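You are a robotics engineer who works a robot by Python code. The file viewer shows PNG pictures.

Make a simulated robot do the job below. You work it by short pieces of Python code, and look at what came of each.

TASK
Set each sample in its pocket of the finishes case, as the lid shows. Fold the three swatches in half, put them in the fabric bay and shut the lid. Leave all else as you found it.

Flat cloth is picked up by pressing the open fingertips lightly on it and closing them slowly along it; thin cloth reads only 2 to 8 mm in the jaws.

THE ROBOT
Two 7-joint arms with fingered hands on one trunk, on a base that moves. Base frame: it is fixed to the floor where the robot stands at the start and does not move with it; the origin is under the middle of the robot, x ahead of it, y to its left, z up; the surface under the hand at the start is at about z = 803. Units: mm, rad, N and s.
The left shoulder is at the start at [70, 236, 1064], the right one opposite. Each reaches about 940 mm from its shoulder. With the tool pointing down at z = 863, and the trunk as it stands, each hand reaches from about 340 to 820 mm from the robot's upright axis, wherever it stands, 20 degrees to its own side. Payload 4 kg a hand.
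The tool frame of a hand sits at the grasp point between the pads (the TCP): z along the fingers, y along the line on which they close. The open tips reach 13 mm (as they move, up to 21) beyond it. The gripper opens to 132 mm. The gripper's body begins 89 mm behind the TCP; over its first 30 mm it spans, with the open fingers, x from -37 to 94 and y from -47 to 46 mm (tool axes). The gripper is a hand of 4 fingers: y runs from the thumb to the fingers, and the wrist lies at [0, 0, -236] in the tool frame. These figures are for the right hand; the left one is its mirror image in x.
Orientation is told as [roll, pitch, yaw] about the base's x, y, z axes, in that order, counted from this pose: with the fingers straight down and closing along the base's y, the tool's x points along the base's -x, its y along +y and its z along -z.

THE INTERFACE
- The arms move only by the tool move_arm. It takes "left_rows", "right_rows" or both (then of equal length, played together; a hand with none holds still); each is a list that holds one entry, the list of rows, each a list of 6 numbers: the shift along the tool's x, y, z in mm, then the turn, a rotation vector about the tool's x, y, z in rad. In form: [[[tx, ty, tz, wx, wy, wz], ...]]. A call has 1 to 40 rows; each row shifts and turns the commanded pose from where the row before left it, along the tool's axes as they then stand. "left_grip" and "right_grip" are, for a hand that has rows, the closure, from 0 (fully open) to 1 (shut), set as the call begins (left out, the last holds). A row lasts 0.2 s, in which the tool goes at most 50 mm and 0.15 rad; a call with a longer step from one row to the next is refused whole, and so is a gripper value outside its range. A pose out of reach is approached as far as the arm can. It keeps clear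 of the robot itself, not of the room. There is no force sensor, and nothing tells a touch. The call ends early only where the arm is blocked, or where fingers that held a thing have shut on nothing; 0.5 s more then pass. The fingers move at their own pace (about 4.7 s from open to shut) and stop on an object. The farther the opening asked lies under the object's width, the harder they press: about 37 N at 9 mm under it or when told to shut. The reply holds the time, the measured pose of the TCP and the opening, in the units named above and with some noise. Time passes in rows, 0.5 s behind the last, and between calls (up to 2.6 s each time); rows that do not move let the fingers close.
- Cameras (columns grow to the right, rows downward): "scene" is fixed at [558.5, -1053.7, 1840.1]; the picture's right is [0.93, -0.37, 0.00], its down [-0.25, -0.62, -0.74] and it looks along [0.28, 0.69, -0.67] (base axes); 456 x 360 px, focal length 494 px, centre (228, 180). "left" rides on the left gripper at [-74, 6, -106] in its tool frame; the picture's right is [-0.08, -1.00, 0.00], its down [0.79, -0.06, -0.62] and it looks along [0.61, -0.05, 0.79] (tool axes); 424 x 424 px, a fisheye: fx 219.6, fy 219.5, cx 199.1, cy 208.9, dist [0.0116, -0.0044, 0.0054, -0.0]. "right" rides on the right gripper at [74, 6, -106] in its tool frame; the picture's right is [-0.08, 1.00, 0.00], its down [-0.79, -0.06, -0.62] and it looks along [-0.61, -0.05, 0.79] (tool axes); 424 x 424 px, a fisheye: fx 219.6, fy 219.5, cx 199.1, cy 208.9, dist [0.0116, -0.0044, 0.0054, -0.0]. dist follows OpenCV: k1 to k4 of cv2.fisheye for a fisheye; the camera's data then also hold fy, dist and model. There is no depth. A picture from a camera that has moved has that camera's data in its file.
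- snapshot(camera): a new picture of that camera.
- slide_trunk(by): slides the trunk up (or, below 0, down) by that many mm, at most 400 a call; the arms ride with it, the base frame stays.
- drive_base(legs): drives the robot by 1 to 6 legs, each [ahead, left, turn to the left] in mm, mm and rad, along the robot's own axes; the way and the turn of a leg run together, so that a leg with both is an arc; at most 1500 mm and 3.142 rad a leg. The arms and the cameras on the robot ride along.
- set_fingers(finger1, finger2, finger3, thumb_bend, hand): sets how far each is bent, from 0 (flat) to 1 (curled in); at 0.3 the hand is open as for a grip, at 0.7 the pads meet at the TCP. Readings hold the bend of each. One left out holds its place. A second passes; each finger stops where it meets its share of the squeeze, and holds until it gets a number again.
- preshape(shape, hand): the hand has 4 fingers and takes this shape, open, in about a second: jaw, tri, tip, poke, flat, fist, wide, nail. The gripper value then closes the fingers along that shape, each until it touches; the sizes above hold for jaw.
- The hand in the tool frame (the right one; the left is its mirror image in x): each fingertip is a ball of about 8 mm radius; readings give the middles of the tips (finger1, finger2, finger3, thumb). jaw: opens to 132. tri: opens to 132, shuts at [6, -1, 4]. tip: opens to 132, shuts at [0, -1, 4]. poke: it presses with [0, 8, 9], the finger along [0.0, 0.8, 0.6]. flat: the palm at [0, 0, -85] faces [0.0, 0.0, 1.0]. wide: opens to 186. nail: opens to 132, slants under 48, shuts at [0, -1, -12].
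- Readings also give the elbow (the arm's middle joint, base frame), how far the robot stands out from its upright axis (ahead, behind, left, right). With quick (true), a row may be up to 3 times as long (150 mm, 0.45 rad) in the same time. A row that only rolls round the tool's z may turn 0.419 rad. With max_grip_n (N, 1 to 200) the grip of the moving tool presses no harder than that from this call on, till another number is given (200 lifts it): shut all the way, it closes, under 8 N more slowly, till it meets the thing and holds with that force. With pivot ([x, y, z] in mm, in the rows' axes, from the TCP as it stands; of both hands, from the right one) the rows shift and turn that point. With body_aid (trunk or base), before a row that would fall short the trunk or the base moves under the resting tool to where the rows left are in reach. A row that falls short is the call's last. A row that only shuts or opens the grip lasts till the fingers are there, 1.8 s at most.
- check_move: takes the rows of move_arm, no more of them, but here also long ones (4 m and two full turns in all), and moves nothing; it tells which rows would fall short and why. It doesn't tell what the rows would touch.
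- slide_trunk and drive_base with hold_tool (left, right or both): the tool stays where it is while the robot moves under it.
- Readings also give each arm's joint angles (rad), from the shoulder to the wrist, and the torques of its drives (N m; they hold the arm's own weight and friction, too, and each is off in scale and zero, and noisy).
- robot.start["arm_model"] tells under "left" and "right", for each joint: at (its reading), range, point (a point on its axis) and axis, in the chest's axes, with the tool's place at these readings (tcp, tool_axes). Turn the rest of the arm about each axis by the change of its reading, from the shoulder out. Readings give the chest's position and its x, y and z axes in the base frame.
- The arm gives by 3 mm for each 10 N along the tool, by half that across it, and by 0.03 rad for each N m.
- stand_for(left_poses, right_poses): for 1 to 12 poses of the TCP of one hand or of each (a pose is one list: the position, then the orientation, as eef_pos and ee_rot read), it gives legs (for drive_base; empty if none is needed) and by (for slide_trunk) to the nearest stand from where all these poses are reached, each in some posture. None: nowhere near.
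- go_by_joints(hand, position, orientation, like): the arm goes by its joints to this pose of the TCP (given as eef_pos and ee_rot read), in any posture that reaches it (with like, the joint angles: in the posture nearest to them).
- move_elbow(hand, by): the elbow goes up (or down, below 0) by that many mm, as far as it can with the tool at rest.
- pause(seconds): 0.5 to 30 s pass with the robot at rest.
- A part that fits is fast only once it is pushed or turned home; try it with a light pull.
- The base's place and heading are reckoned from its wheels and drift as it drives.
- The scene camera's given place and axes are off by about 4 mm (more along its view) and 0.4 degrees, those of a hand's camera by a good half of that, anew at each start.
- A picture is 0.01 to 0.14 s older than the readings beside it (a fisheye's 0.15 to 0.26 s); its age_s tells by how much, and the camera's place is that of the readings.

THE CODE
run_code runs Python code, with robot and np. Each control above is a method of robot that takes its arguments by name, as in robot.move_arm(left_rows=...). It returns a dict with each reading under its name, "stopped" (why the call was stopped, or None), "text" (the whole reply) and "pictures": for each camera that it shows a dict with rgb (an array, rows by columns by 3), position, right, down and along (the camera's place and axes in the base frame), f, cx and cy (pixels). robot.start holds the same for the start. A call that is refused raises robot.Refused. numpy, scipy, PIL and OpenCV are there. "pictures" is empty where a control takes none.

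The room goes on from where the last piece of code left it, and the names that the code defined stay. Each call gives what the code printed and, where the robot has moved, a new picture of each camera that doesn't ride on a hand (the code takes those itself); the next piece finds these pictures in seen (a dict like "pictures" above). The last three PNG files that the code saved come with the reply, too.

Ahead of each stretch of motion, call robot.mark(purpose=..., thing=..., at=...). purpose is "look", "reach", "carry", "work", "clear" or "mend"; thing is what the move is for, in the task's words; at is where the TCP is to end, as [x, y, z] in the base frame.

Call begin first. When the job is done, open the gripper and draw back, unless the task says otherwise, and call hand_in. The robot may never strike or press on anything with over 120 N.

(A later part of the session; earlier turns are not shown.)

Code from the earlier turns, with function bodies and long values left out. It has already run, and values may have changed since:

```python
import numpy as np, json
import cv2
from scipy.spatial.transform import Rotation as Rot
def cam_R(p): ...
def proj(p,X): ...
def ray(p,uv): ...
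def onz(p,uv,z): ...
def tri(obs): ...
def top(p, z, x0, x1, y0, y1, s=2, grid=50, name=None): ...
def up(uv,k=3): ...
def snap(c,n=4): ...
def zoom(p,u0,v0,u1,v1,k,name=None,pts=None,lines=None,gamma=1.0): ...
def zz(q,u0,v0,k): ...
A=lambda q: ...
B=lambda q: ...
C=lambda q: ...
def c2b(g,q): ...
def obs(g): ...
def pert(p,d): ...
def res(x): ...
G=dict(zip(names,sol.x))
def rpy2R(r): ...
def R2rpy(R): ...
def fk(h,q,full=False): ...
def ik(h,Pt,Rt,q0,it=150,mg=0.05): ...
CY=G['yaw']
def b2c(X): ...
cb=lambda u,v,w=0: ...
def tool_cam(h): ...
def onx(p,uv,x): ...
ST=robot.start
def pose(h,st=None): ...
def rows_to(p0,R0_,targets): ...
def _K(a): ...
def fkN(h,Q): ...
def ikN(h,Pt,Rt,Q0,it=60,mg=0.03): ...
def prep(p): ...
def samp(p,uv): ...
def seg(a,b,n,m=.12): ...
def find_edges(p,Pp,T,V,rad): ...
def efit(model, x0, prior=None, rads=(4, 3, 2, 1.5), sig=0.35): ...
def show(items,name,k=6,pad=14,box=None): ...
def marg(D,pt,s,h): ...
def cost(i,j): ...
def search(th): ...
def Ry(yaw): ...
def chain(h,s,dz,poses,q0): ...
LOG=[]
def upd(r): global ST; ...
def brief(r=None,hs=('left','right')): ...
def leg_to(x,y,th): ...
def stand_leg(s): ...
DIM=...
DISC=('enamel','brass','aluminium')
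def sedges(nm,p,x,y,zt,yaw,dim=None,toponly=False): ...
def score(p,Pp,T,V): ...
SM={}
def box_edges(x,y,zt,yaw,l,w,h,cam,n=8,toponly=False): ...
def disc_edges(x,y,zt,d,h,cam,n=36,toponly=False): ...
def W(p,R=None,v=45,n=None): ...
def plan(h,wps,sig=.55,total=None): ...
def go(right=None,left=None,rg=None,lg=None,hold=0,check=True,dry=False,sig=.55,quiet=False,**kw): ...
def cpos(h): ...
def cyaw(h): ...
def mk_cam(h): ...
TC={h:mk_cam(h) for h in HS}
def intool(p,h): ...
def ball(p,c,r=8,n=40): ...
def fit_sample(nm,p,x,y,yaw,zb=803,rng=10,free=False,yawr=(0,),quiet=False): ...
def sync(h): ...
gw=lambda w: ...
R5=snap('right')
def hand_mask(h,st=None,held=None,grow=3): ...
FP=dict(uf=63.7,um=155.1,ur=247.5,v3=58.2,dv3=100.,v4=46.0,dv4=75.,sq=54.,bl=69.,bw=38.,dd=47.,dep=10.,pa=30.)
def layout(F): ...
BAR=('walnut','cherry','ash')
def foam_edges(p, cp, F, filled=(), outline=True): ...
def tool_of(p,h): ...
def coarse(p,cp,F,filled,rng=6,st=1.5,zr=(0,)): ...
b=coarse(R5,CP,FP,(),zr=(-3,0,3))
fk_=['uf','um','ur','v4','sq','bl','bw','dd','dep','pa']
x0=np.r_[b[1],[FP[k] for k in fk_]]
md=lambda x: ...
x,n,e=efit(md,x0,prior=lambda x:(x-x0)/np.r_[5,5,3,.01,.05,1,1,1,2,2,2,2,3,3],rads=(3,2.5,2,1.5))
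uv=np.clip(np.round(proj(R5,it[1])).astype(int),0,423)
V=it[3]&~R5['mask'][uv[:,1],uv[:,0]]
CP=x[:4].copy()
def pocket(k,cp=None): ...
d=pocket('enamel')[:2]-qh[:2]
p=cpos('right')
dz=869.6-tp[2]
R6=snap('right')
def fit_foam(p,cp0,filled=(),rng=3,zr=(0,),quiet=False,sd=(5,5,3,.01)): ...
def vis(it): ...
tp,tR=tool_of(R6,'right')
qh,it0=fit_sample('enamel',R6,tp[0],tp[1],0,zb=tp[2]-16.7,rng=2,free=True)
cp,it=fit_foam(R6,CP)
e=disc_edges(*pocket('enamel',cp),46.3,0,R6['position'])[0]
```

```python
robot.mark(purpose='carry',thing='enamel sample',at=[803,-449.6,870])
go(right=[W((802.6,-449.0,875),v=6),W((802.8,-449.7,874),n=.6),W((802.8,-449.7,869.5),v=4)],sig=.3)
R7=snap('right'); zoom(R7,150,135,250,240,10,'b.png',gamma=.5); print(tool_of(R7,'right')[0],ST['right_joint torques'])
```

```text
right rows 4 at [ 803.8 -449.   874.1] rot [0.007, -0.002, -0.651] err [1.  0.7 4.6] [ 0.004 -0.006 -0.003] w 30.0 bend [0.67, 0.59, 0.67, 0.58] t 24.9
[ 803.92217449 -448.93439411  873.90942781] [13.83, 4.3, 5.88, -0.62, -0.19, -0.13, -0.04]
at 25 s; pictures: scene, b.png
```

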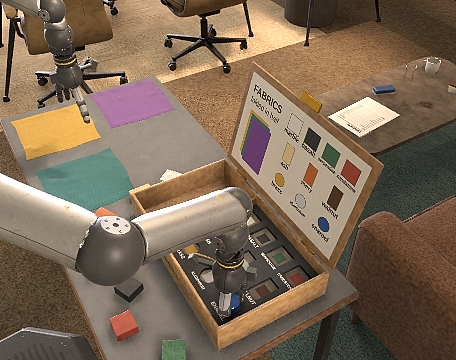

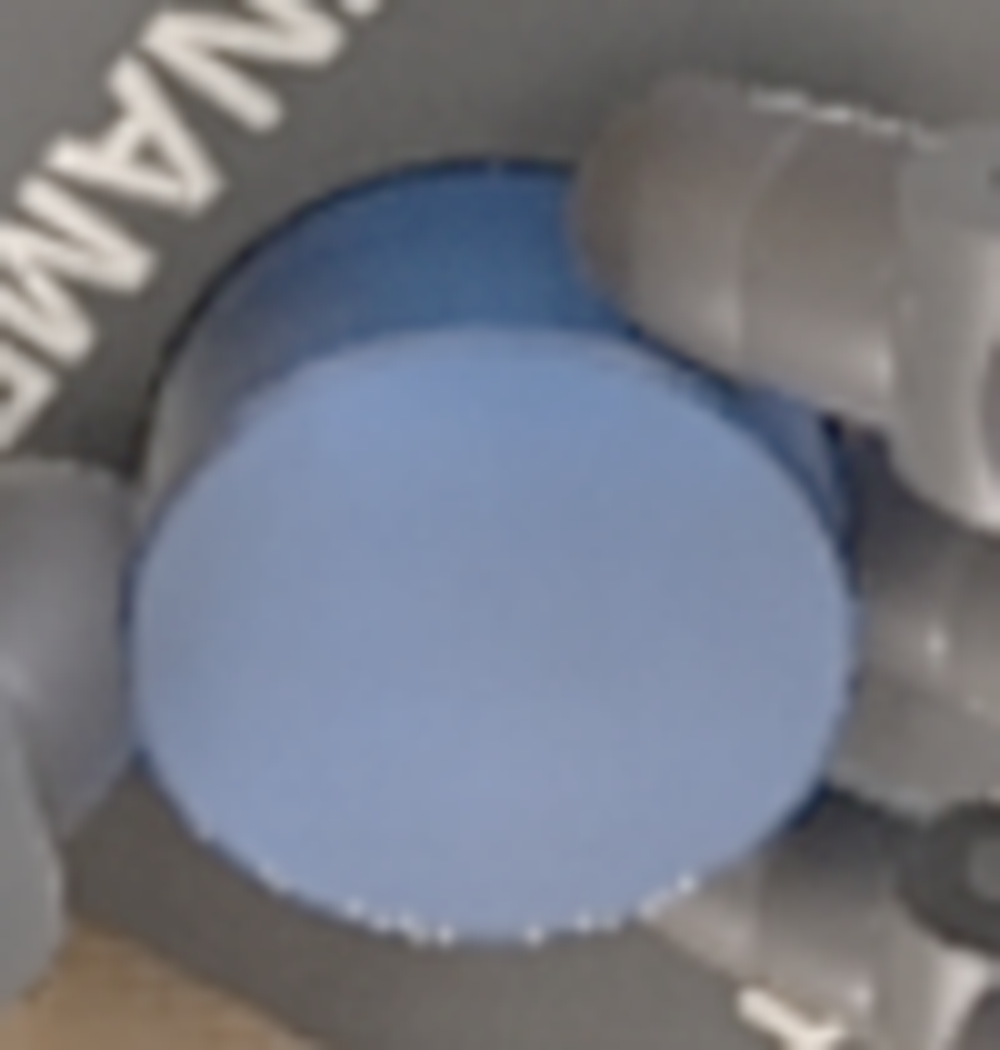

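```python
robot.mark(purpose='clear',thing='enamel sample',at=[803,-449,875])
go(right=[W((803,-449.3,874.5),v=4)],rg=gw(54),hold=1,sig=.3)
R8=snap('right'); zoom(R8,120,110,290,260,7,'b.png',gamma=.5); print(ST['right_fingertips'])
```

```text
right rows 3 at [ 803.1 -450.3  874.6] rot [0.002, -0.002, -0.651] err [ 0.1 -1.   0.1] [ 0.    -0.003 -0.003] w 44.2 bend [0.61, 0.54, 0.61, 0.55] t 26.0
[[22.8, 23.3, 4.3], [0.2, 34.0, 5.5], [-23.0, 24.6, 4.9], [0.5, -34.6, 4.9]]
at 26 s; pictures: scene, b.png
```

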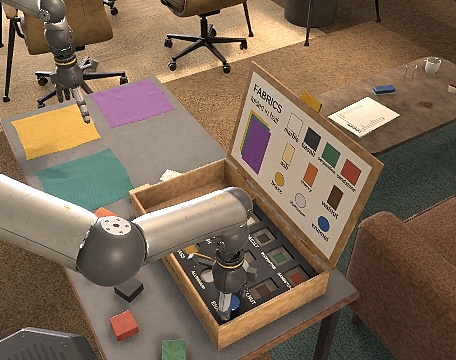

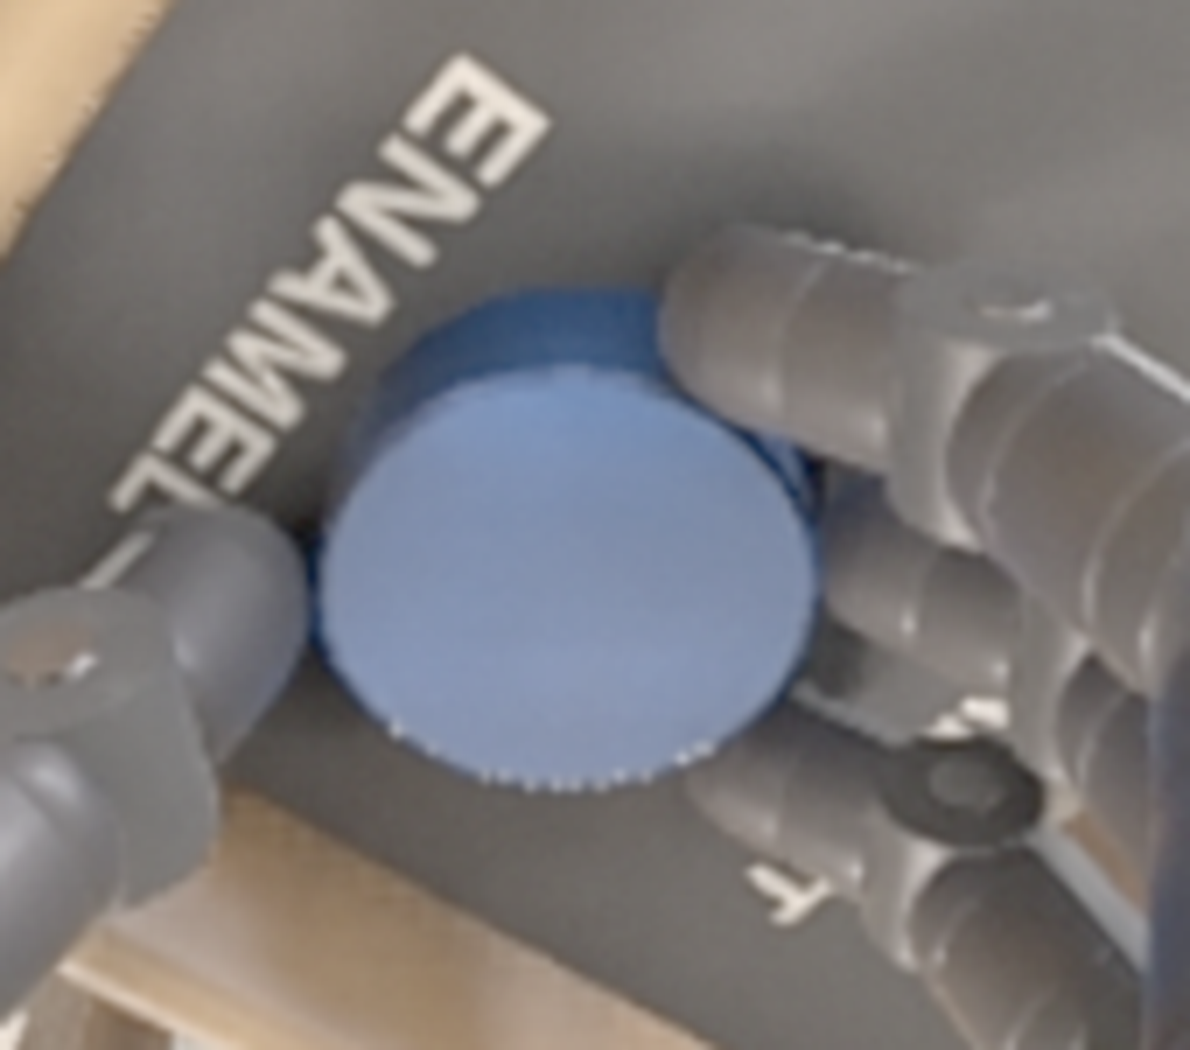

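```python
SM.update(walnut=np.array([619,-160,-.15]),brass=np.array([531,-197,0.]),aluminium=np.array([503,-45,0.]),cherry=np.array([594,-23,-.93]))
ZTB=805.5
def hover_fit(nm,rng=8,yawr=(-.06,0,.06),name='a.png'):
    p=snap('right'); p['mask']=hand_mask('right',grow=2)
    q,it=fit_sample(nm,p,*SM[nm][:3],zb=ZTB,rng=rng,free=True,yawr=(0,) if nm in DISC else yawr)
    q,it=fit_sample(nm,p,*q[:3],zb=ZTB,rng=0,free=False)
    show([(p,it[0][1],None,vis(it[0]))],name,k=4,box=(60,30,380,290)); SM[nm]=q[:3]; return p,q
p=cpos('right'); t=SM['walnut']
robot.mark(purpose='reach',thing='walnut sample',at=[t[0],t[1],828])
go(right=[W(p+[0,0,22],v=22),W(p+[-12,16,58],v=35),W((t[0]+35,t[1]-55,925),t[2]),W((t[0],t[1],875),v=35)],rg=gw(56))
Rw,q=hover_fit('walnut')
```

```text
right rows 12 at [ 619.6 -160.3  875. ] rot [-0.002, -0.004, -0.15] err [ 0.6 -0.3  0. ] [-0.003 -0.004 -0.   ] w 56.2 bend [0.53, 0.53, 0.53, 0.53] t 29.4
walnut [ 622.05 -158.29   -0.14   -2.34] n 42 e 0.22 score 0.092
walnut [ 620.86 -157.7    -0.14   -0.01] n 46 e 0.47 score 0.086
at 29 s; pictures: scene, a.png
```

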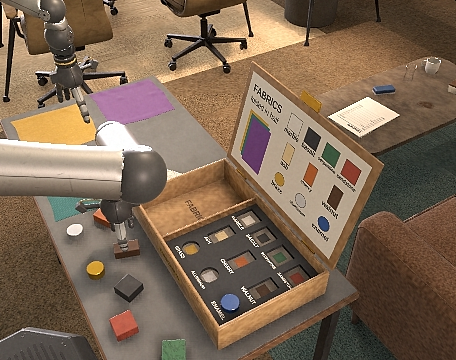

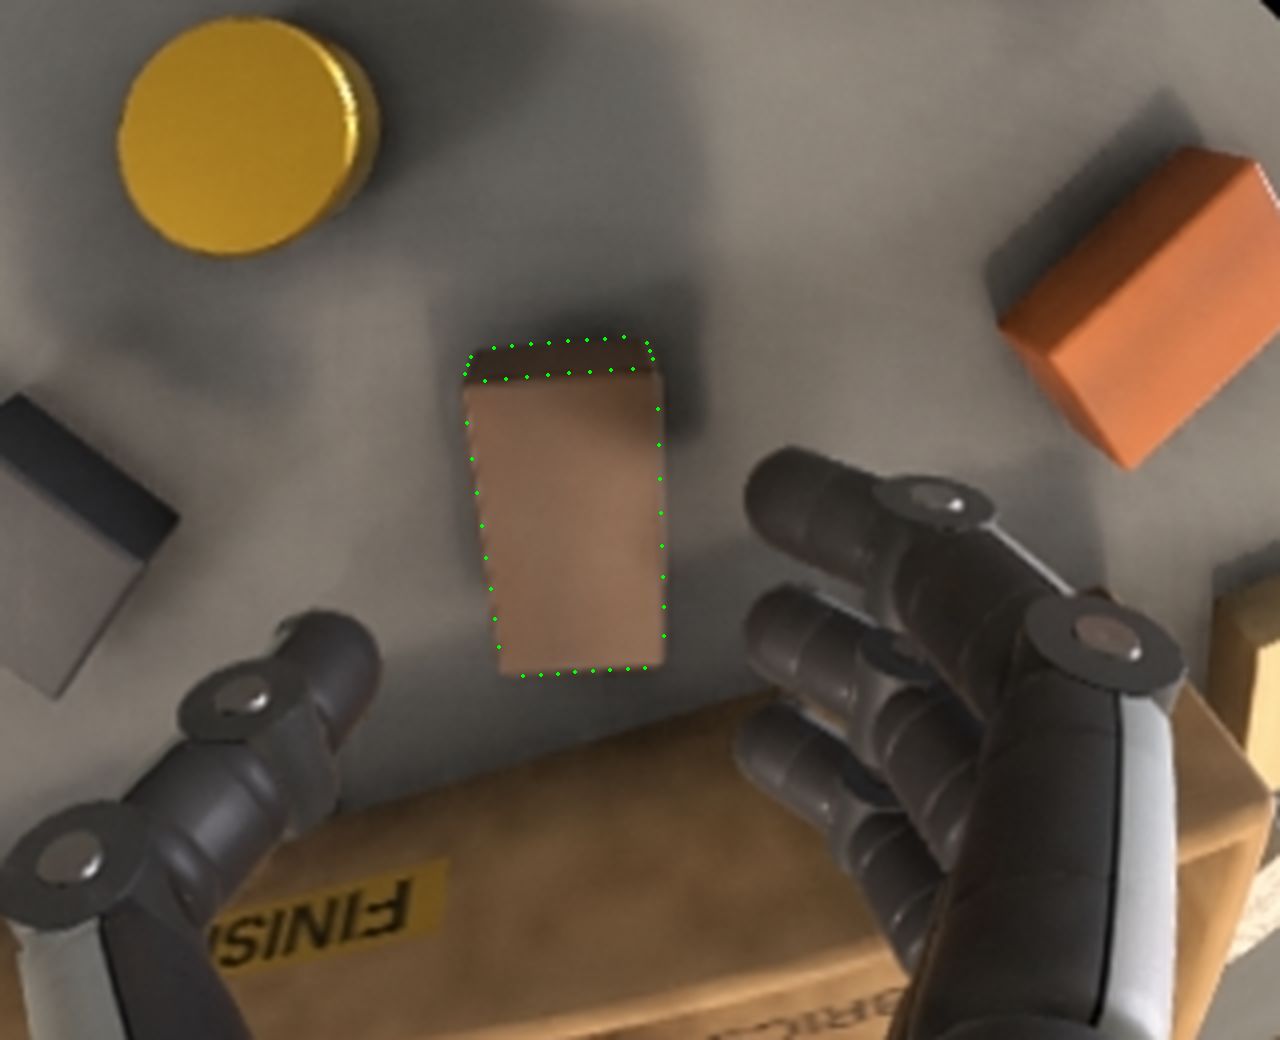

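```python
def fit_dims(nm,p,q,zb):
    x0=np.array([q[0],q[1],q[2],*DIM[nm]],float); md=lambda x:[sedges(nm,p,x[0],x[1],zb+x[5],x[2],x[3:6])]
    x,n,e=efit(md,x0,prior=lambda x:(x-x0)/np.array([5,5,.1,2,2,2]),rads=(2,1.5)); print(nm,zb,np.round(x,2),n,round(e,2)); return x
for zb in (803,806): xw=fit_dims('walnut',Rw,q,zb)
for zb in (803,806): fit_dims('brass',Rw,fit_sample('brass',Rw,*SM['brass'],zb=zb,rng=6)[0],zb)
for zb in (803,806): fit_dims('cherry',Rw,fit_sample('cherry',Rw,*SM['cherry'],zb=zb,rng=6)[0],zb)
```

```text
walnut 803 [ 620.42 -157.42   -0.15   62.21   34.72   27.8 ] 45 0.12
walnut 806 [ 619.2  -157.18   -0.15   61.18   34.16   27.32] 45 0.11
brass [ 531.66 -198.12    0.      0.  ] n 32 e 0.15 score 0.117
brass 803 [ 530.45 -202.03    0.     46.06   42.7     8.45] 40 0.15
brass [ 532.2  -196.07    0.      0.01] n 38 e 0.38 score 0.113
brass 806 [ 532.34 -195.82   -0.     42.68   42.7    21.15] 39 0.2
cherry [594.37 -23.38  -0.93   0.03] n 43 e 0.4 score 0.107
cherry 803 [594.65 -24.08  -0.93  64.87  34.56  24.87] 43 0.11
cherry [593.93 -25.88  -0.93   0.01] n 43 e 0.13 score 0.109
cherry 806 [593.84 -26.13  -0.93  63.76  33.94  24.47] 43 0.1
at 29 s; pictures: none, as the robot has not moved
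```

```python
FILLED=['enamel']; HELD={}
def grasp(nm,yaw,below=7,pre=10,force=15,zb=None):
    t=SM[nm]; z=(zb or ZTB)+DIM[nm][2]-below+4.7
    go(right=[W((t[0]-.3,t[1]+.3,z+14),yaw,v=22),W((t[0]-.3,t[1]+.3,z),v=12)],rg=gw(DIM[nm][1]+pre))
    go(right=[W(cpos('right'))],rg=1,max_grip_n=force,hold=0,check=False,sig=0)
    print(ST['right_fingertips']); HELD['below']=below
def look_place(nm,name='a.png',cp0=None,rng=4):
    global CP
    p=snap('right'); tp,tR=tool_of(p,'right'); p['mask']=hand_mask('right',grow=1)
    yaw=R2rpy(tR)[2]; h=DIM[nm][2]; zb=tp[2]-4.7+HELD['below']-h
    qh,it0=fit_sample(nm,p,tp[0],tp[1],yaw,zb=zb,rng=2,free=True)
    top_=np.array([qh[0],qh[1],zb+h+qh[3]]); print('  in tool',np.round(tR.T@(top_-tp),1),'dyaw',round(qh[2]-yaw,3))
    e=it0[0][1]; p['mask']=hand_mask('right',held=(e-tp)@tR)
    for k in FILLED:
        pk=pocket(k); e2=sedges(k,p,pk[0],pk[1],pk[2]+DIM[k][2]-9,CP[3])[1]; m=np.zeros((424,424),np.uint8)
        uv=proj(p,e2)
        if abs(uv-212).max()<400: cv2.fillConvexPoly(m,cv2.convexHull(np.round(uv).astype(np.int32)),1); p['mask']|=cv2.dilate(m,np.ones((7,7),np.uint8))>0
    cp,it=fit_foam(p,CP if cp0 is None else cp0,FILLED,rng=rng,zr=(-2,0,2))
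    pk=pocket(nm,cp); d=pk[:2]-qh[:2]; dy=0 if nm in DISC else (cp[3]-qh[2]+np.pi/4)%(np.pi/2)-np.pi/4
    print('  pocket',np.round(pk,1),'d',np.round(d,1),'dyaw',round(dy,3),'err now',np.round(tp-cpos('right'),1))
    pm=dict(p); pm['mask']=hand_mask('right',grow=1)
    show([(p,np.r_[it[0][1],e],None,np.r_[vis(it[0]),vis((pm,)+it0[0][1:])])],name,k=4,box=(40,0,400,310))
    return dict(p=p,tp=tp,qh=qh,cp=cp,d=d,dy=dy,top=top_,pk=pk)
def carry(nm,yaw,hz=900,zc=932,via=None):
    p=cpos('right'); tg=pocket(nm); robot.mark(purpose='carry',thing=nm+' sample',at=[tg[0],tg[1],876])
    d=tg[:2]-p[:2]; d/=np.linalg.norm(d)
    u0=b2c(p)[0]; e=np.array([np.cos(CY),np.sin(CY)]); s=float(np.clip((-62-u0)/max(d@e,.2),0,70))
    wp=[W(p+[0,0,28],v=24),W(np.r_[p[:2]+d*s,zc+6])]+(via or [])+[W(np.r_[tg[:2]-d*14,zc],yaw),W(np.r_[tg[:2],hz],v=20)]
    return go(right=wp)
robot.mark(purpose='reach',thing='walnut sample',at=[621,-158,827])
SM['walnut']=np.array([621,-157.7,-.145])
grasp('walnut',-.145)
carry('walnut',CP[3])
L=look_place('walnut')
```

```text
right rows 5 at [ 622.5 -158.3  826.5] rot [-0.002, -0.005, -0.15] err [ 1.8 -0.9 -0.7] [-0.003 -0.005 -0.005] w 43.8 bend [0.57, 0.57, 0.57, 0.57] t 30.8
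right rows 1 at [ 622.1 -158.4  826.6] rot [-0.002, -0.005, -0.15] err [ 1.4 -1.  -0.6] [-0.003 -0.005 -0.005] w 31.8 bend [0.61, 0.61, 0.61, 0.6] t 32.3
[[23.3, 23.1, 5.5], [0.3, 22.2, 5.2], [-23.4, 24.3, 4.8], [-0.7, -25.2, 2.9]]
right rows 15 at [ 893.2 -438.1  899.8] rot [-0.002, -0.003, 0.141] err [ 0.1 -1.3 -0.2] [-0.002 -0.003  0.002] w 31.6 bend [0.61, 0.61, 0.61, 0.6] t 36.4
walnut [ 892.54 -438.62    0.14   -0.97] n 33 e 0.21 score 0.061
  in tool [ 1.1 -0.5 -1.3] dyaw 0.002
foam [ 749.994 -512.629  858.98     0.148] n 129 e 0.3
  pocket [ 894.5 -432.3  859. ] d [2.  6.4] dyaw 0.005 err now [ 0.5 -1.1 -0.3]
at 36 s; pictures: scene, a.png
```

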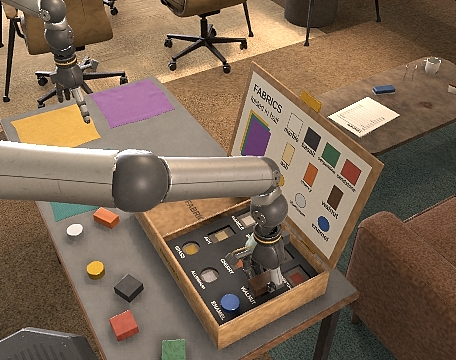

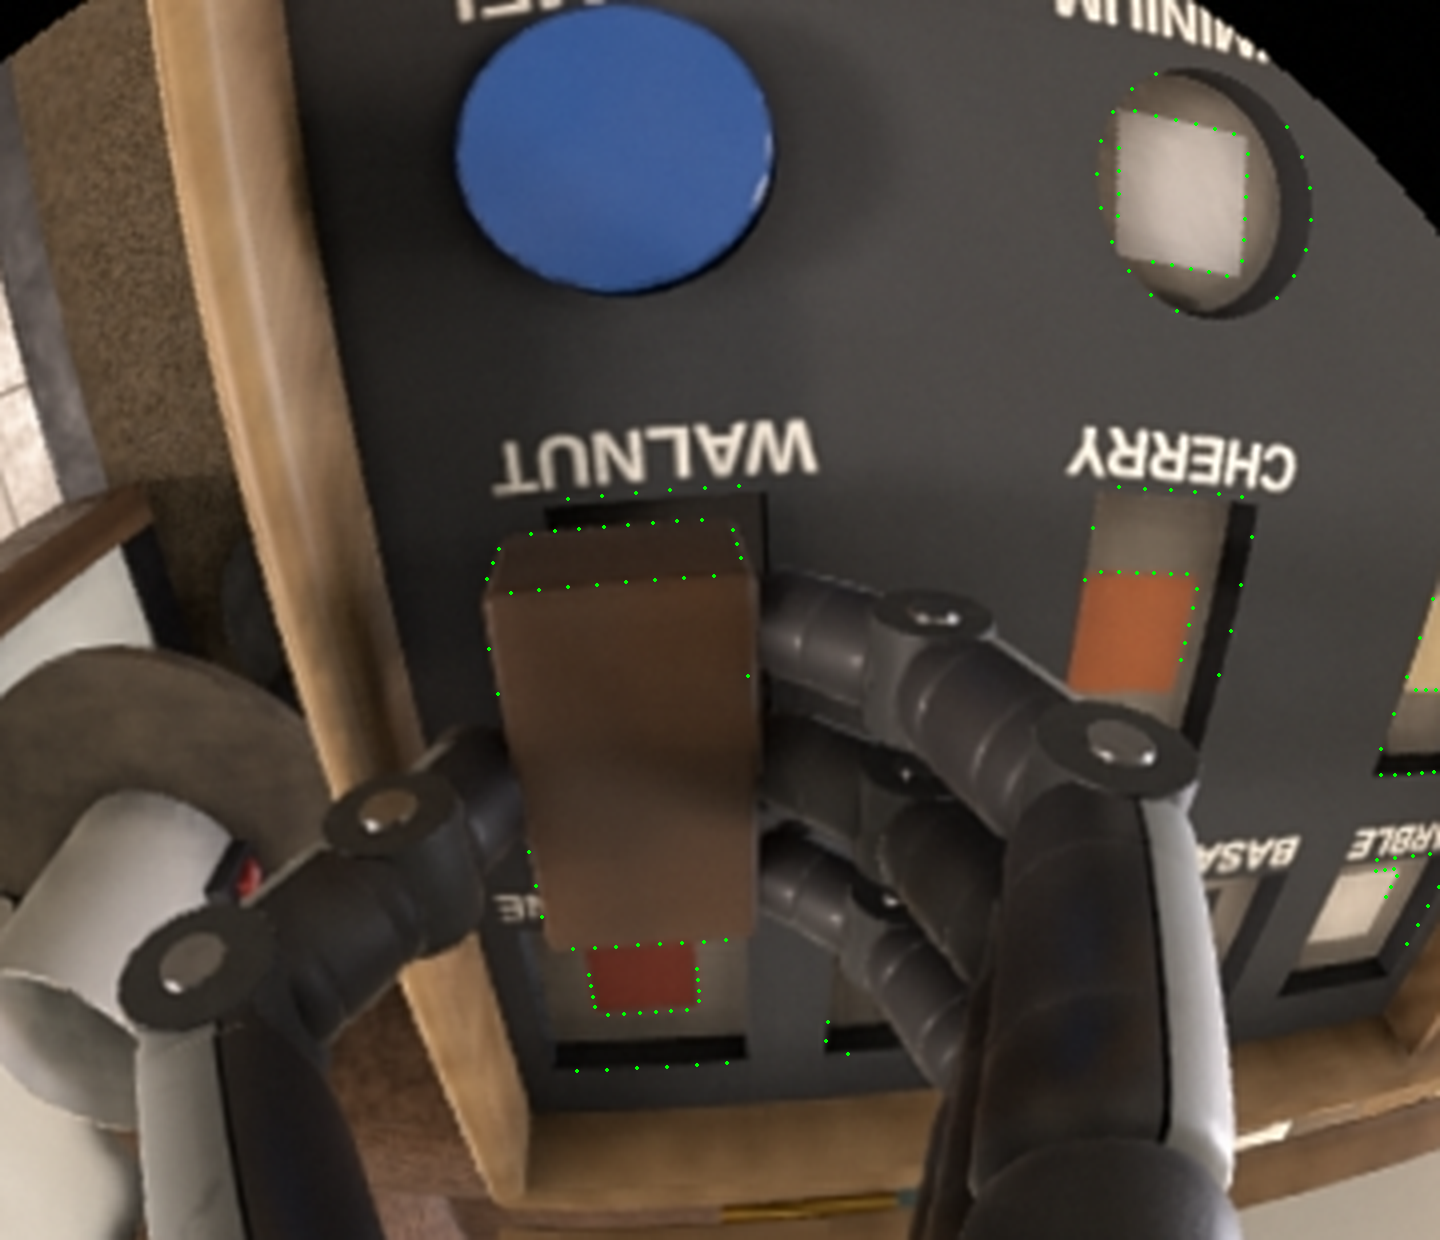

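```python
def tilt_cam(p,rx,ry,about):
    R=Rot.from_rotvec([rx,ry,0]).as_matrix(); q=dict(p); q['position']=about+R@(p['position']-about)
    for k in ('right','down','along'): q[k]=R@p[k]
    return q
VIEWS=[(R5,(),np.array([747.87,-515.975,856.2,.139])),(R6,(),np.array([747.87,-515.9,857.4,.139])),(L['p'],('enamel',),L['cp'])]
def refine(VIEWS,name='a.png'):
    fk_=['um','ur','v4','sq','bl','bw','dd','dep','pa']; nv=len(VIEWS)
    for v in VIEWS: prep(v[0])
    x0=np.r_[np.concatenate([np.r_[v[2],0,0] for v in VIEWS]),[FP[k] for k in fk_]]
    def md(x):
        F={**FP,**dict(zip(fk_,x[6*nv:]))}
        return [foam_edges(tilt_cam(v[0],x[6*i+4],x[6*i+5],tool_of(v[0],'right')[0]),x[6*i:6*i+4],F,v[1]) for i,v in enumerate(VIEWS)]
    x,n,e=efit(md,x0,prior=lambda x:(x-x0)/np.r_[np.tile([5,5,5,.02,.008,.008],nv),2,2,2,2,2,2,2,2,2],rads=(2.5,2,1.5))
    print(np.round(x[:6*nv].reshape(nv,6),3)); print({k:round(v,2) for k,v in zip(fk_,x[6*nv:])},n,e)
    show([(it[0],it[1],None,vis(it)) for it in md(x)[-1:]],name,k=4,box=(40,0,400,310))
    return x,dict(zip(fk_,x[6*nv:]))
FP.update(bl=68.)
x,F=refine(VIEWS)
```

```text
[[ 747.677 -516.003  855.995    0.139   -0.003    0.004]
 [ 747.804 -515.787  857.101    0.138   -0.003    0.003]
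 [ 749.92  -512.782  858.876    0.148   -0.003    0.001]]
{'um': np.float64(155.21), 'ur': np.float64(245.91), 'v4': np.float64(45.85), 'sq': np.float64(54.44), 'bl': np.float64(67.76), 'bw': np.float64(38.1), 'dd': np.float64(45.99), 'dep': np.float64(9.56), 'pa': np.float64(28.2)} 364 0.11368069943156413
at 36 s; pictures: a.png
```

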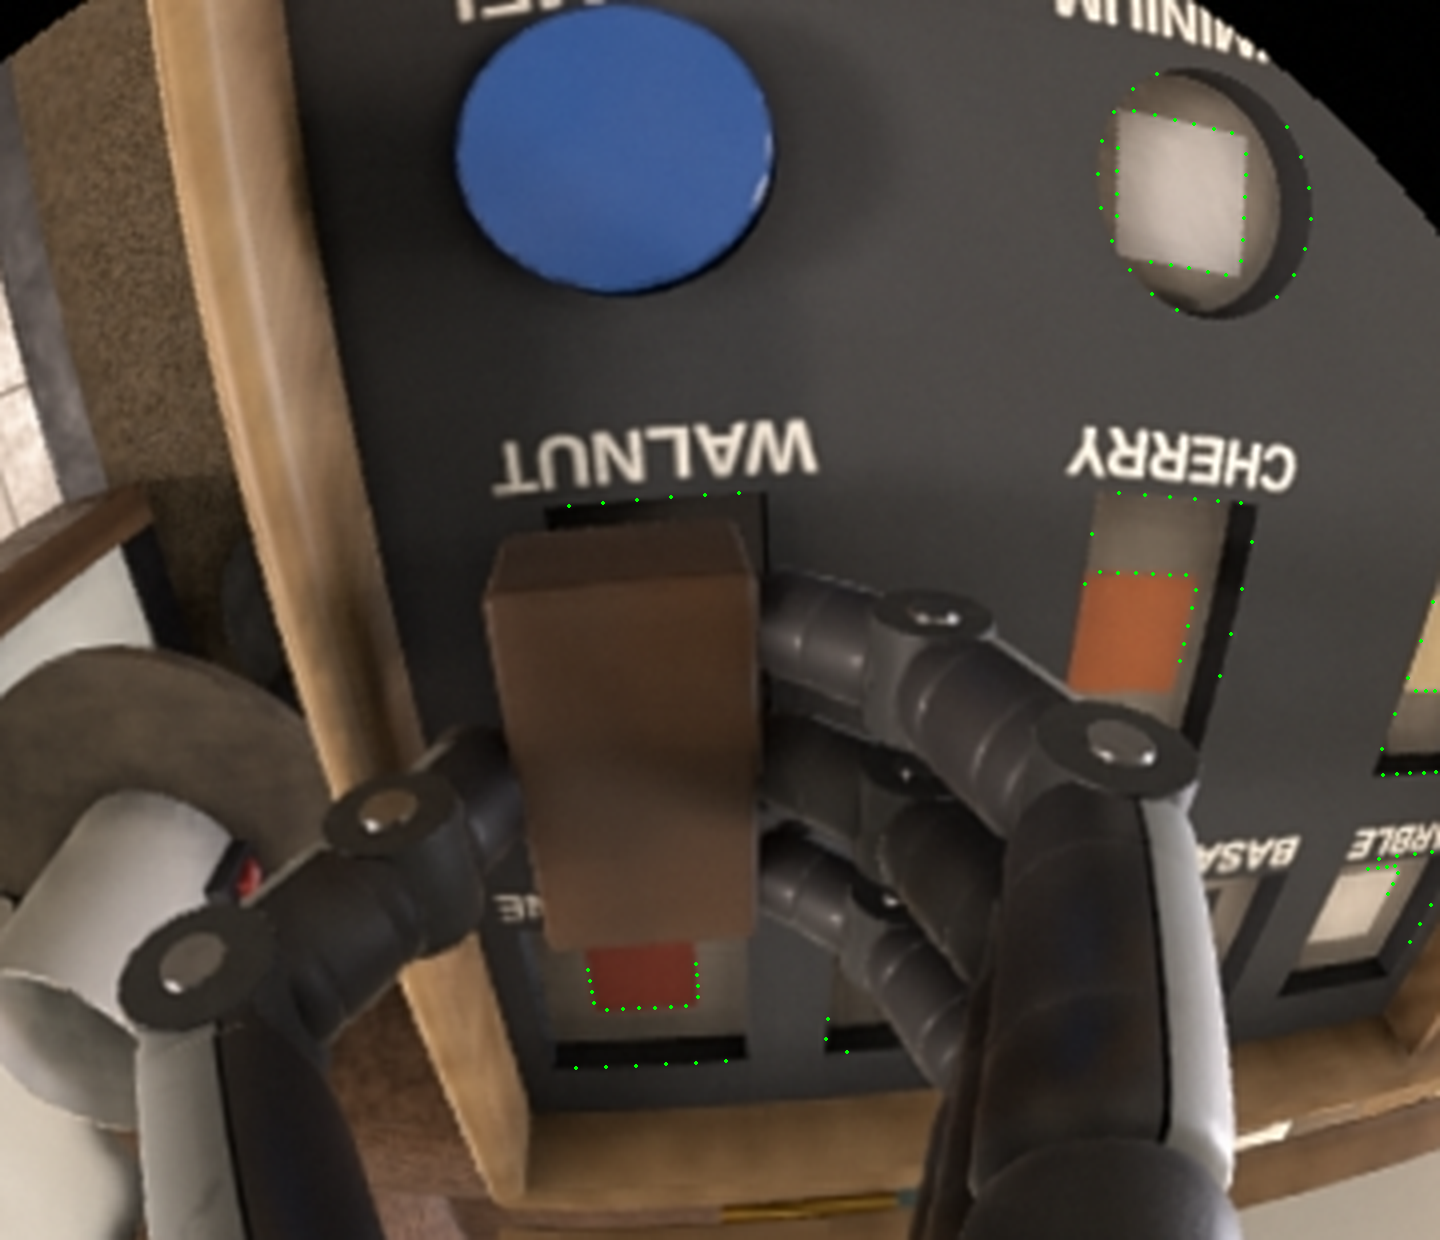

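```python
FP.update(um=155.1,ur=246.,v4=45.8,sq=54.2,bl=68.,bw=38.1,dd=46.1,dep=9.6,pa=28.2)
def lower(nm,L,zoff=16.5,name='b.png'):
    global CP
    CP=L['cp'].copy(); err=L['tp']-cpos('right'); eb=.5*err[:2]+.5*np.array([.6,-.7])
    xy=L['tp'][:2]+L['d']-eb; yaw=cyaw('right')+L['dy']; z=L['cp'][2]+zoff
    zr=L['cp'][2]+(L['tp'][2]-L['top'][2])+DIM[nm][2]   # TCP height at which the sample meets the rim
    go(right=[W(np.r_[xy,zr+6],yaw,v=11),W(np.r_[xy,z],v=7)],sig=.45)
    p=snap('right',3); tp=tool_of(p,'right')[0]; print('  off target',np.round(tp[:2]-L['tp'][:2]-L['d'],1),'z',round(tp[2],1),'cmd',round(z,1),'rim at',round(zr,1))
    zoom(p,110,100,290,270,6,name,gamma=.55); return tp[2]-z,p
L=look_place('walnut',cp0=L['cp'],rng=0)
e,Rb=lower('walnut',L)
```

```text
walnut [ 892.53 -438.6     0.14   -0.95] n 33 e 0.22 score 0.061
  in tool [ 1.1 -0.5 -1.4] dyaw 0.002
foam [ 749.991 -512.699  859.366    0.148] n 138 e 0.14
  pocket [ 894.8 -432.3  859.4] d [2.3 6.3] dyaw 0.004 err now [ 0.5 -1.1 -0.3]
right rows 5 at [ 895.8 -432.3  875.9] rot [-0.002, -0.003, 0.141] err [ 0.5 -1.6  0. ] [-0.002 -0.003 -0.002] w 31.6 bend [0.61, 0.61, 0.61, 0.6] t 37.7
  off target [ 0.2 -0.3] z 875.6 cmd 875.9 rim at 882.0
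at 38 s; pictures: scene, a.png, b.png
```

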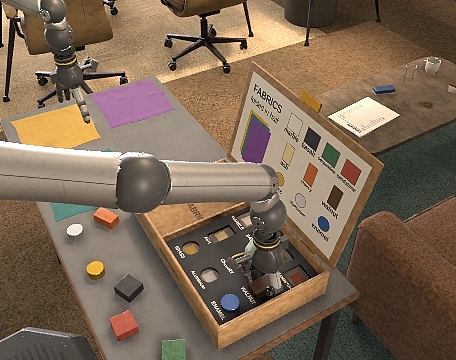

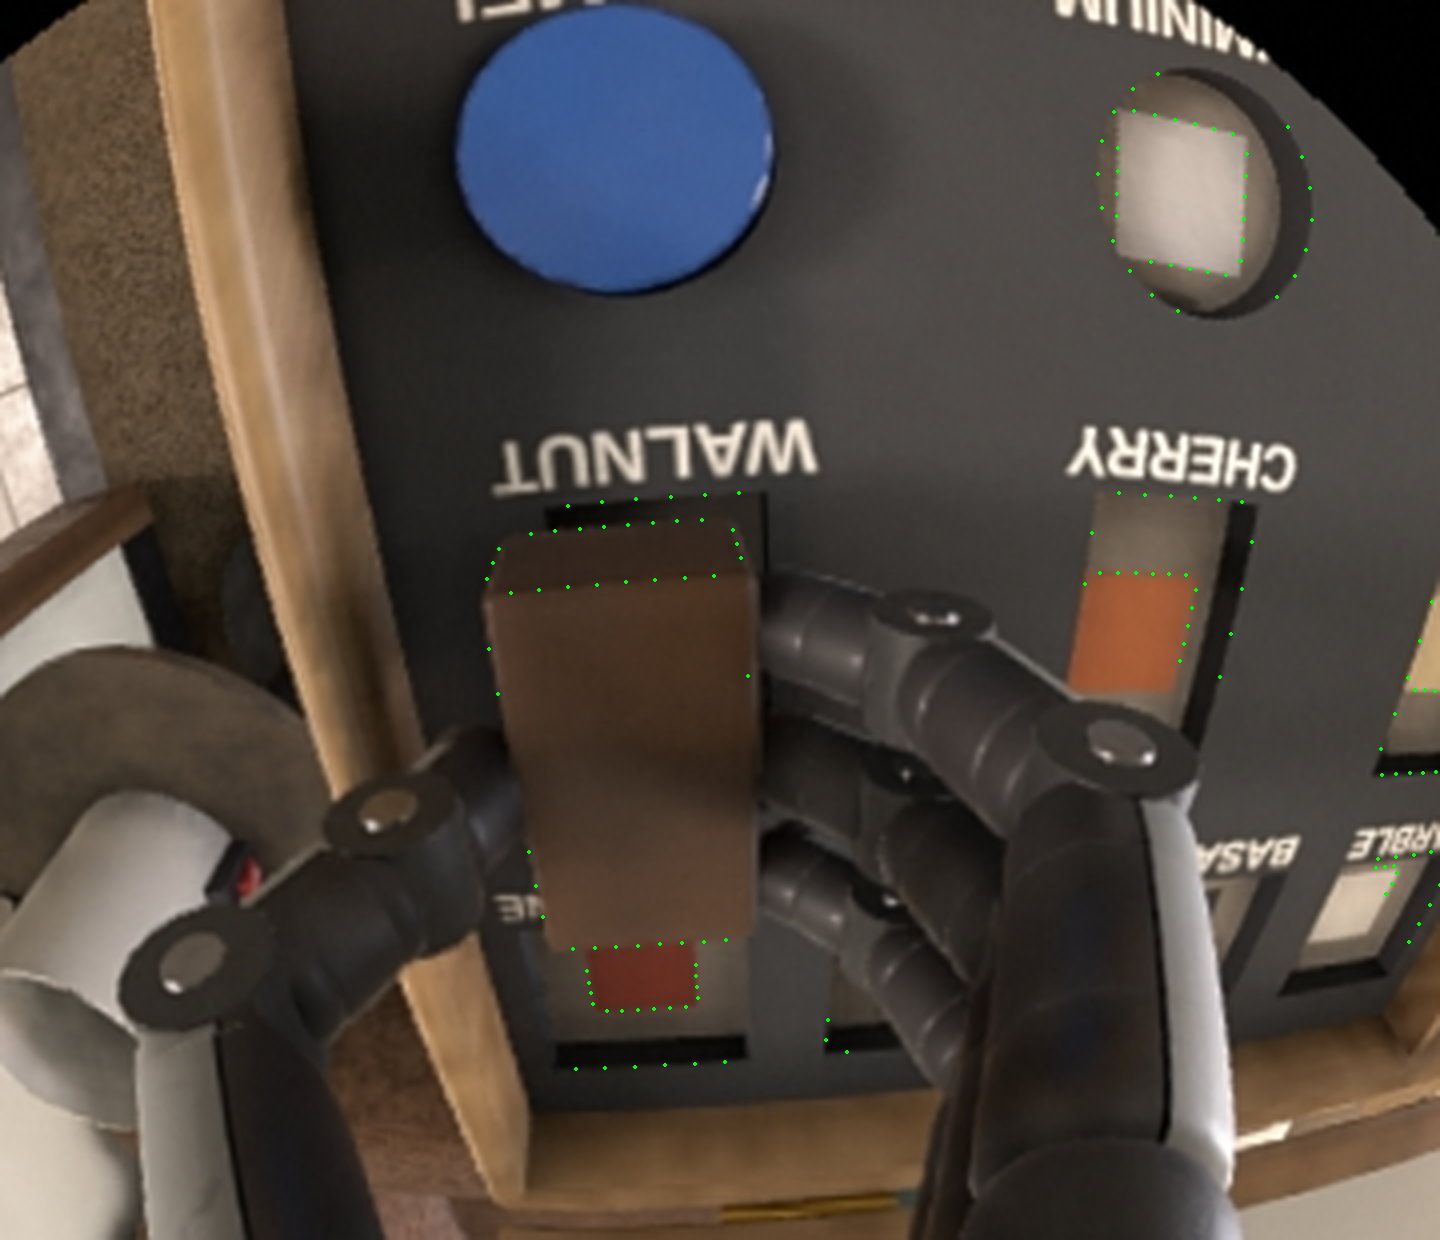

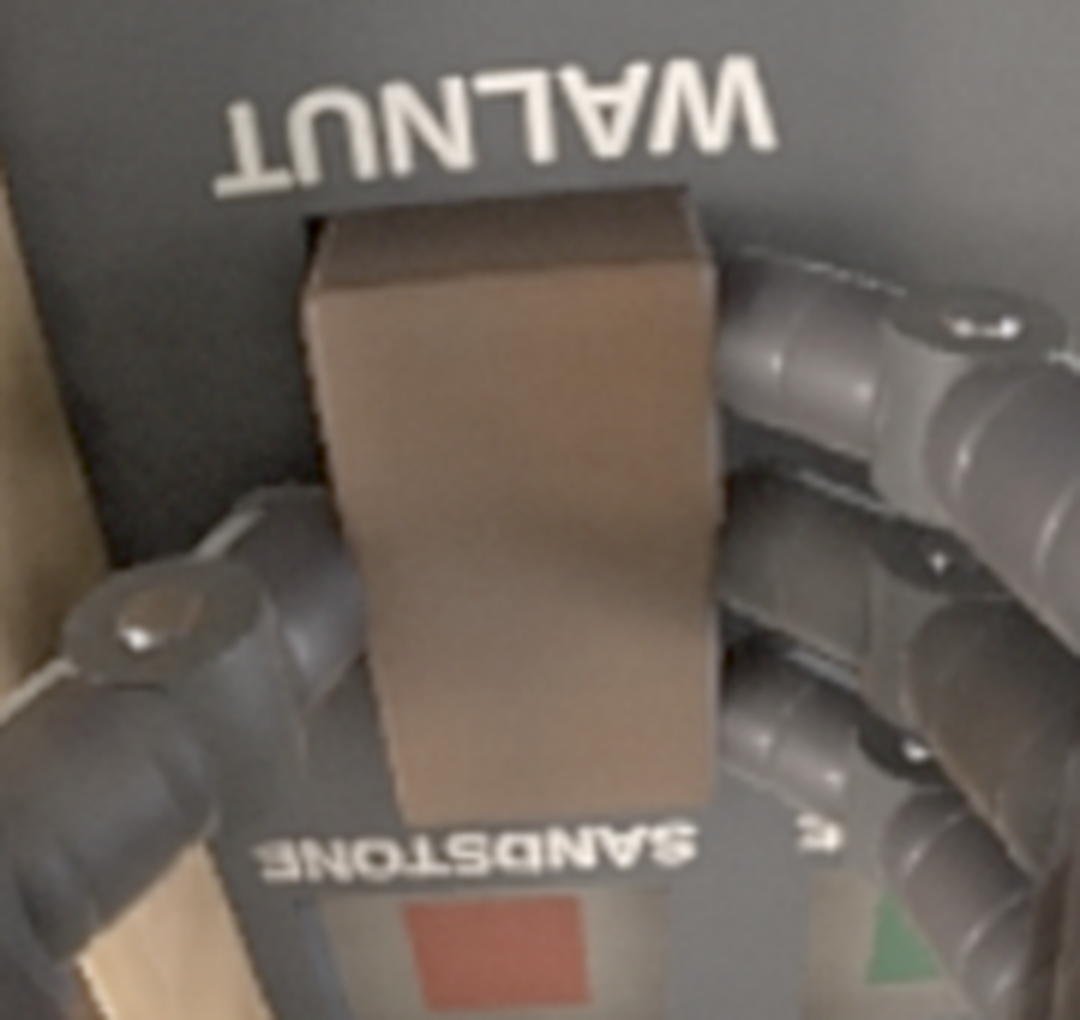

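```python
print('thumb joint',np.round(onx(intool(Rb,'right'),zz((165,610),110,100,6),9),1),'f1 joint',np.round(onx(intool(Rb,'right'),zz((978,322),110,100,6),32),1))
def release(nm,extra=8,name='c.png'):
    p=cpos('right'); robot.mark(purpose='clear',thing=nm+' sample',at=list(p))
    go(right=[W(p)],rg=gw(DIM[nm][1]+extra+(4 if nm in DISC else 0)),sig=0,check=False,quiet=True); FILLED.append(nm)
    print('released',ST['right_width'],ST['right_fingertips'])
    if name: zoom(snap('right',2),110,100,290,270,4,name,gamma=.55)
def to_next(nm,yaw,hz=872,zc=925,w=None,via=None):
    p=cpos('right'); t=SM[nm]; robot.mark(purpose='reach',thing=nm+' sample',at=[t[0],t[1],826])
    d=t[:2]-p[:2]; d/=np.linalg.norm(d)
    go(right=[W(p+[0,0,24],v=22),W(np.r_[p[:2]+d*22,zc+4],v=38)]+(via or [])+[W(np.r_[t[:2]-d*40,zc],yaw),W((t[0],t[1],hz),v=35)],rg=gw(w or DIM[nm][1]+14))
release('walnut')
SM['brass']=np.array([532.2,-196,0])
to_next('brass',CP[3]-.3,w=58)
Rq,q=hover_fit('brass')
```

```text
thumb joint [  9.  -32.6 -12.7] f1 joint [ 32.   37.3 -13.4]
released 40.8 [[23.1, 28.4, 6.3], [-0.1, 27.9, 6.5], [-22.8, 27.8, 6.6], [0.1, -30.5, 2.8]]
right rows 14 at [ 534.  -196.4  871. ] rot [-0.002, -0.005, -0.15] err [ 1.8 -0.4 -1. ] [-0.003 -0.005  0.002] w 57.6 bend [0.53, 0.53, 0.53, 0.52] t 42.7
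brass [ 531.87 -196.39    0.      0.29] n 43 e 0.14 score 0.114
brass [ 532.01 -196.43    0.      0.  ] n 43 e 0.22 score 0.114
at 43 s; pictures: scene, c.png, a.png
```

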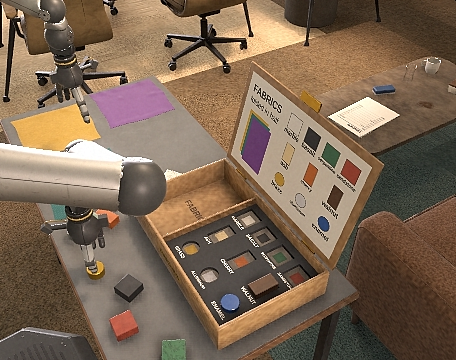

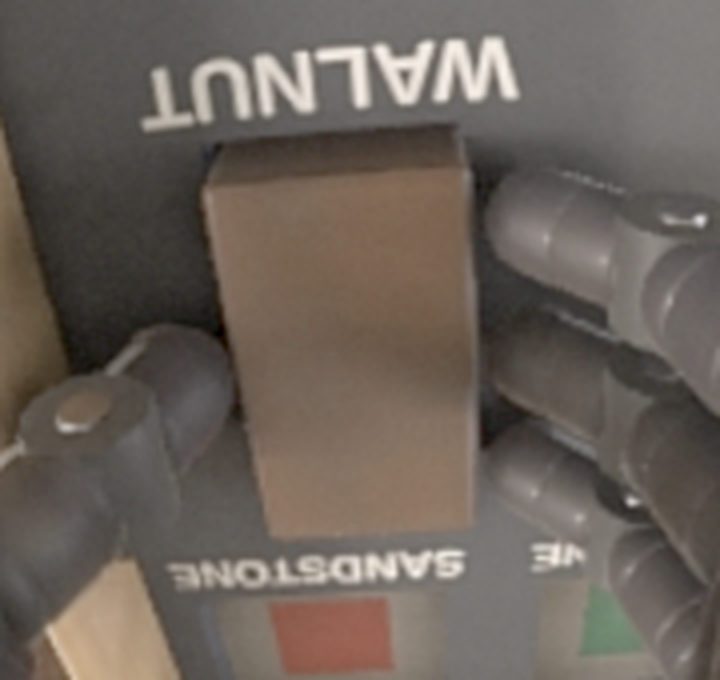

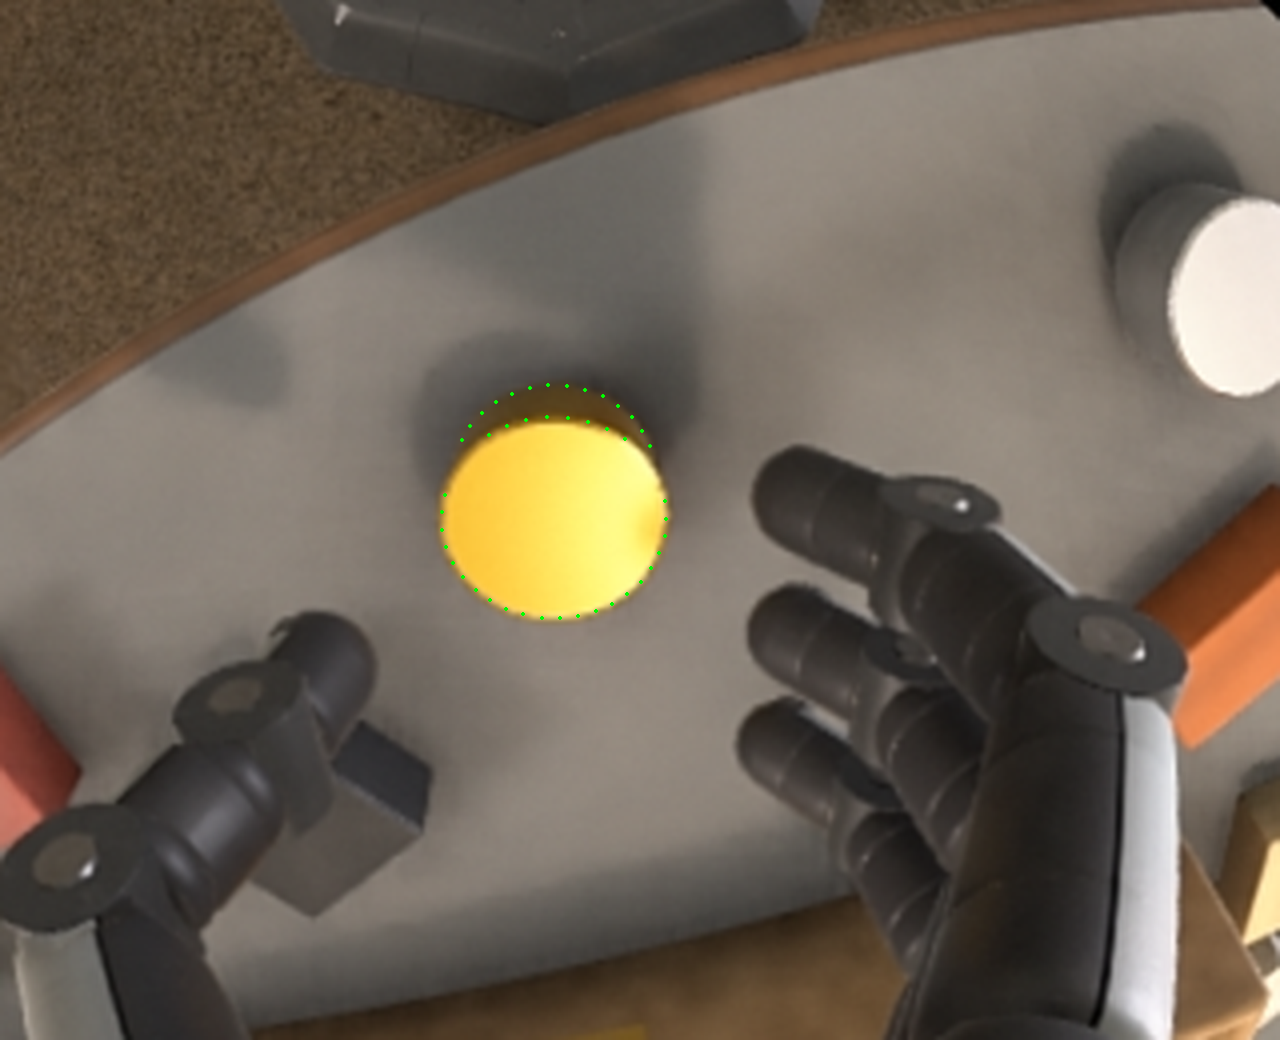

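```python
def grasp(nm,yaw,below=7,pre=10,force=15,zb=None):
    t=SM[nm]; z=(zb or ZTB)+DIM[nm][2]-below+4.7; e=pose('right')[0]-cpos('right'); e=.6*e+.4*np.array([.8,-.6,-.5])
    go(right=[W(np.array((t[0],t[1],z+14))-e,yaw,v=22),W(np.array((t[0],t[1],z))-e,v=12)],rg=gw(DIM[nm][1]+pre))
    go(right=[W(cpos('right'))],rg=1,max_grip_n=force,hold=0,check=False,sig=0)
    print(ST['right_fingertips']); HELD['below']=below
grasp('brass',cyaw('right'),below=6.5)
carry('brass',cyaw('right'),hz=897)
L=look_place('brass',rng=6)
```

```text
right rows 5 at [ 531.5 -196.8  823.3] rot [-0.003, -0.005, -0.15] err [ 0.9 -0.9 -1.2] [-0.004 -0.004  0.002] w 52.0 bend [0.54, 0.54, 0.54, 0.54] t 44.0
right rows 1 at [ 531.4 -197.1  823.6] rot [-0.002, -0.005, -0.15] err [ 0.8 -1.2 -0.9] [-0.003 -0.005  0.002] w 30.4 bend [0.66, 0.59, 0.67, 0.58] t 46.3
[[23.0, 14.9, 5.0], [0.4, 26.9, 4.9], [-22.8, 14.0, 5.3], [-0.2, -28.9, 3.0]]
right rows 11 at [ 776.1 -249.3  896.4] rot [-0.002, -0.002, -0.156] err [ 1.1 -1.4 -0.6] [-0.002 -0.002 -0.004] w 30.0 bend [0.66, 0.59, 0.67, 0.58] t 49.0
brass [ 774.83 -248.79   -0.15    0.54] n 22 e 0.17 score 0.056
  in tool [ 1.5  0.2 -2.3] dyaw 0.0
foam [ 749.961 -514.06   856.64     0.146] n 160 e 0.14
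  pocket [ 775.3 -249.3  856.6] d [ 0.5 -0.5] dyaw 0 err now [ 1.3 -1.3 -0.7]
at 49 s; pictures: scene, a.png
```

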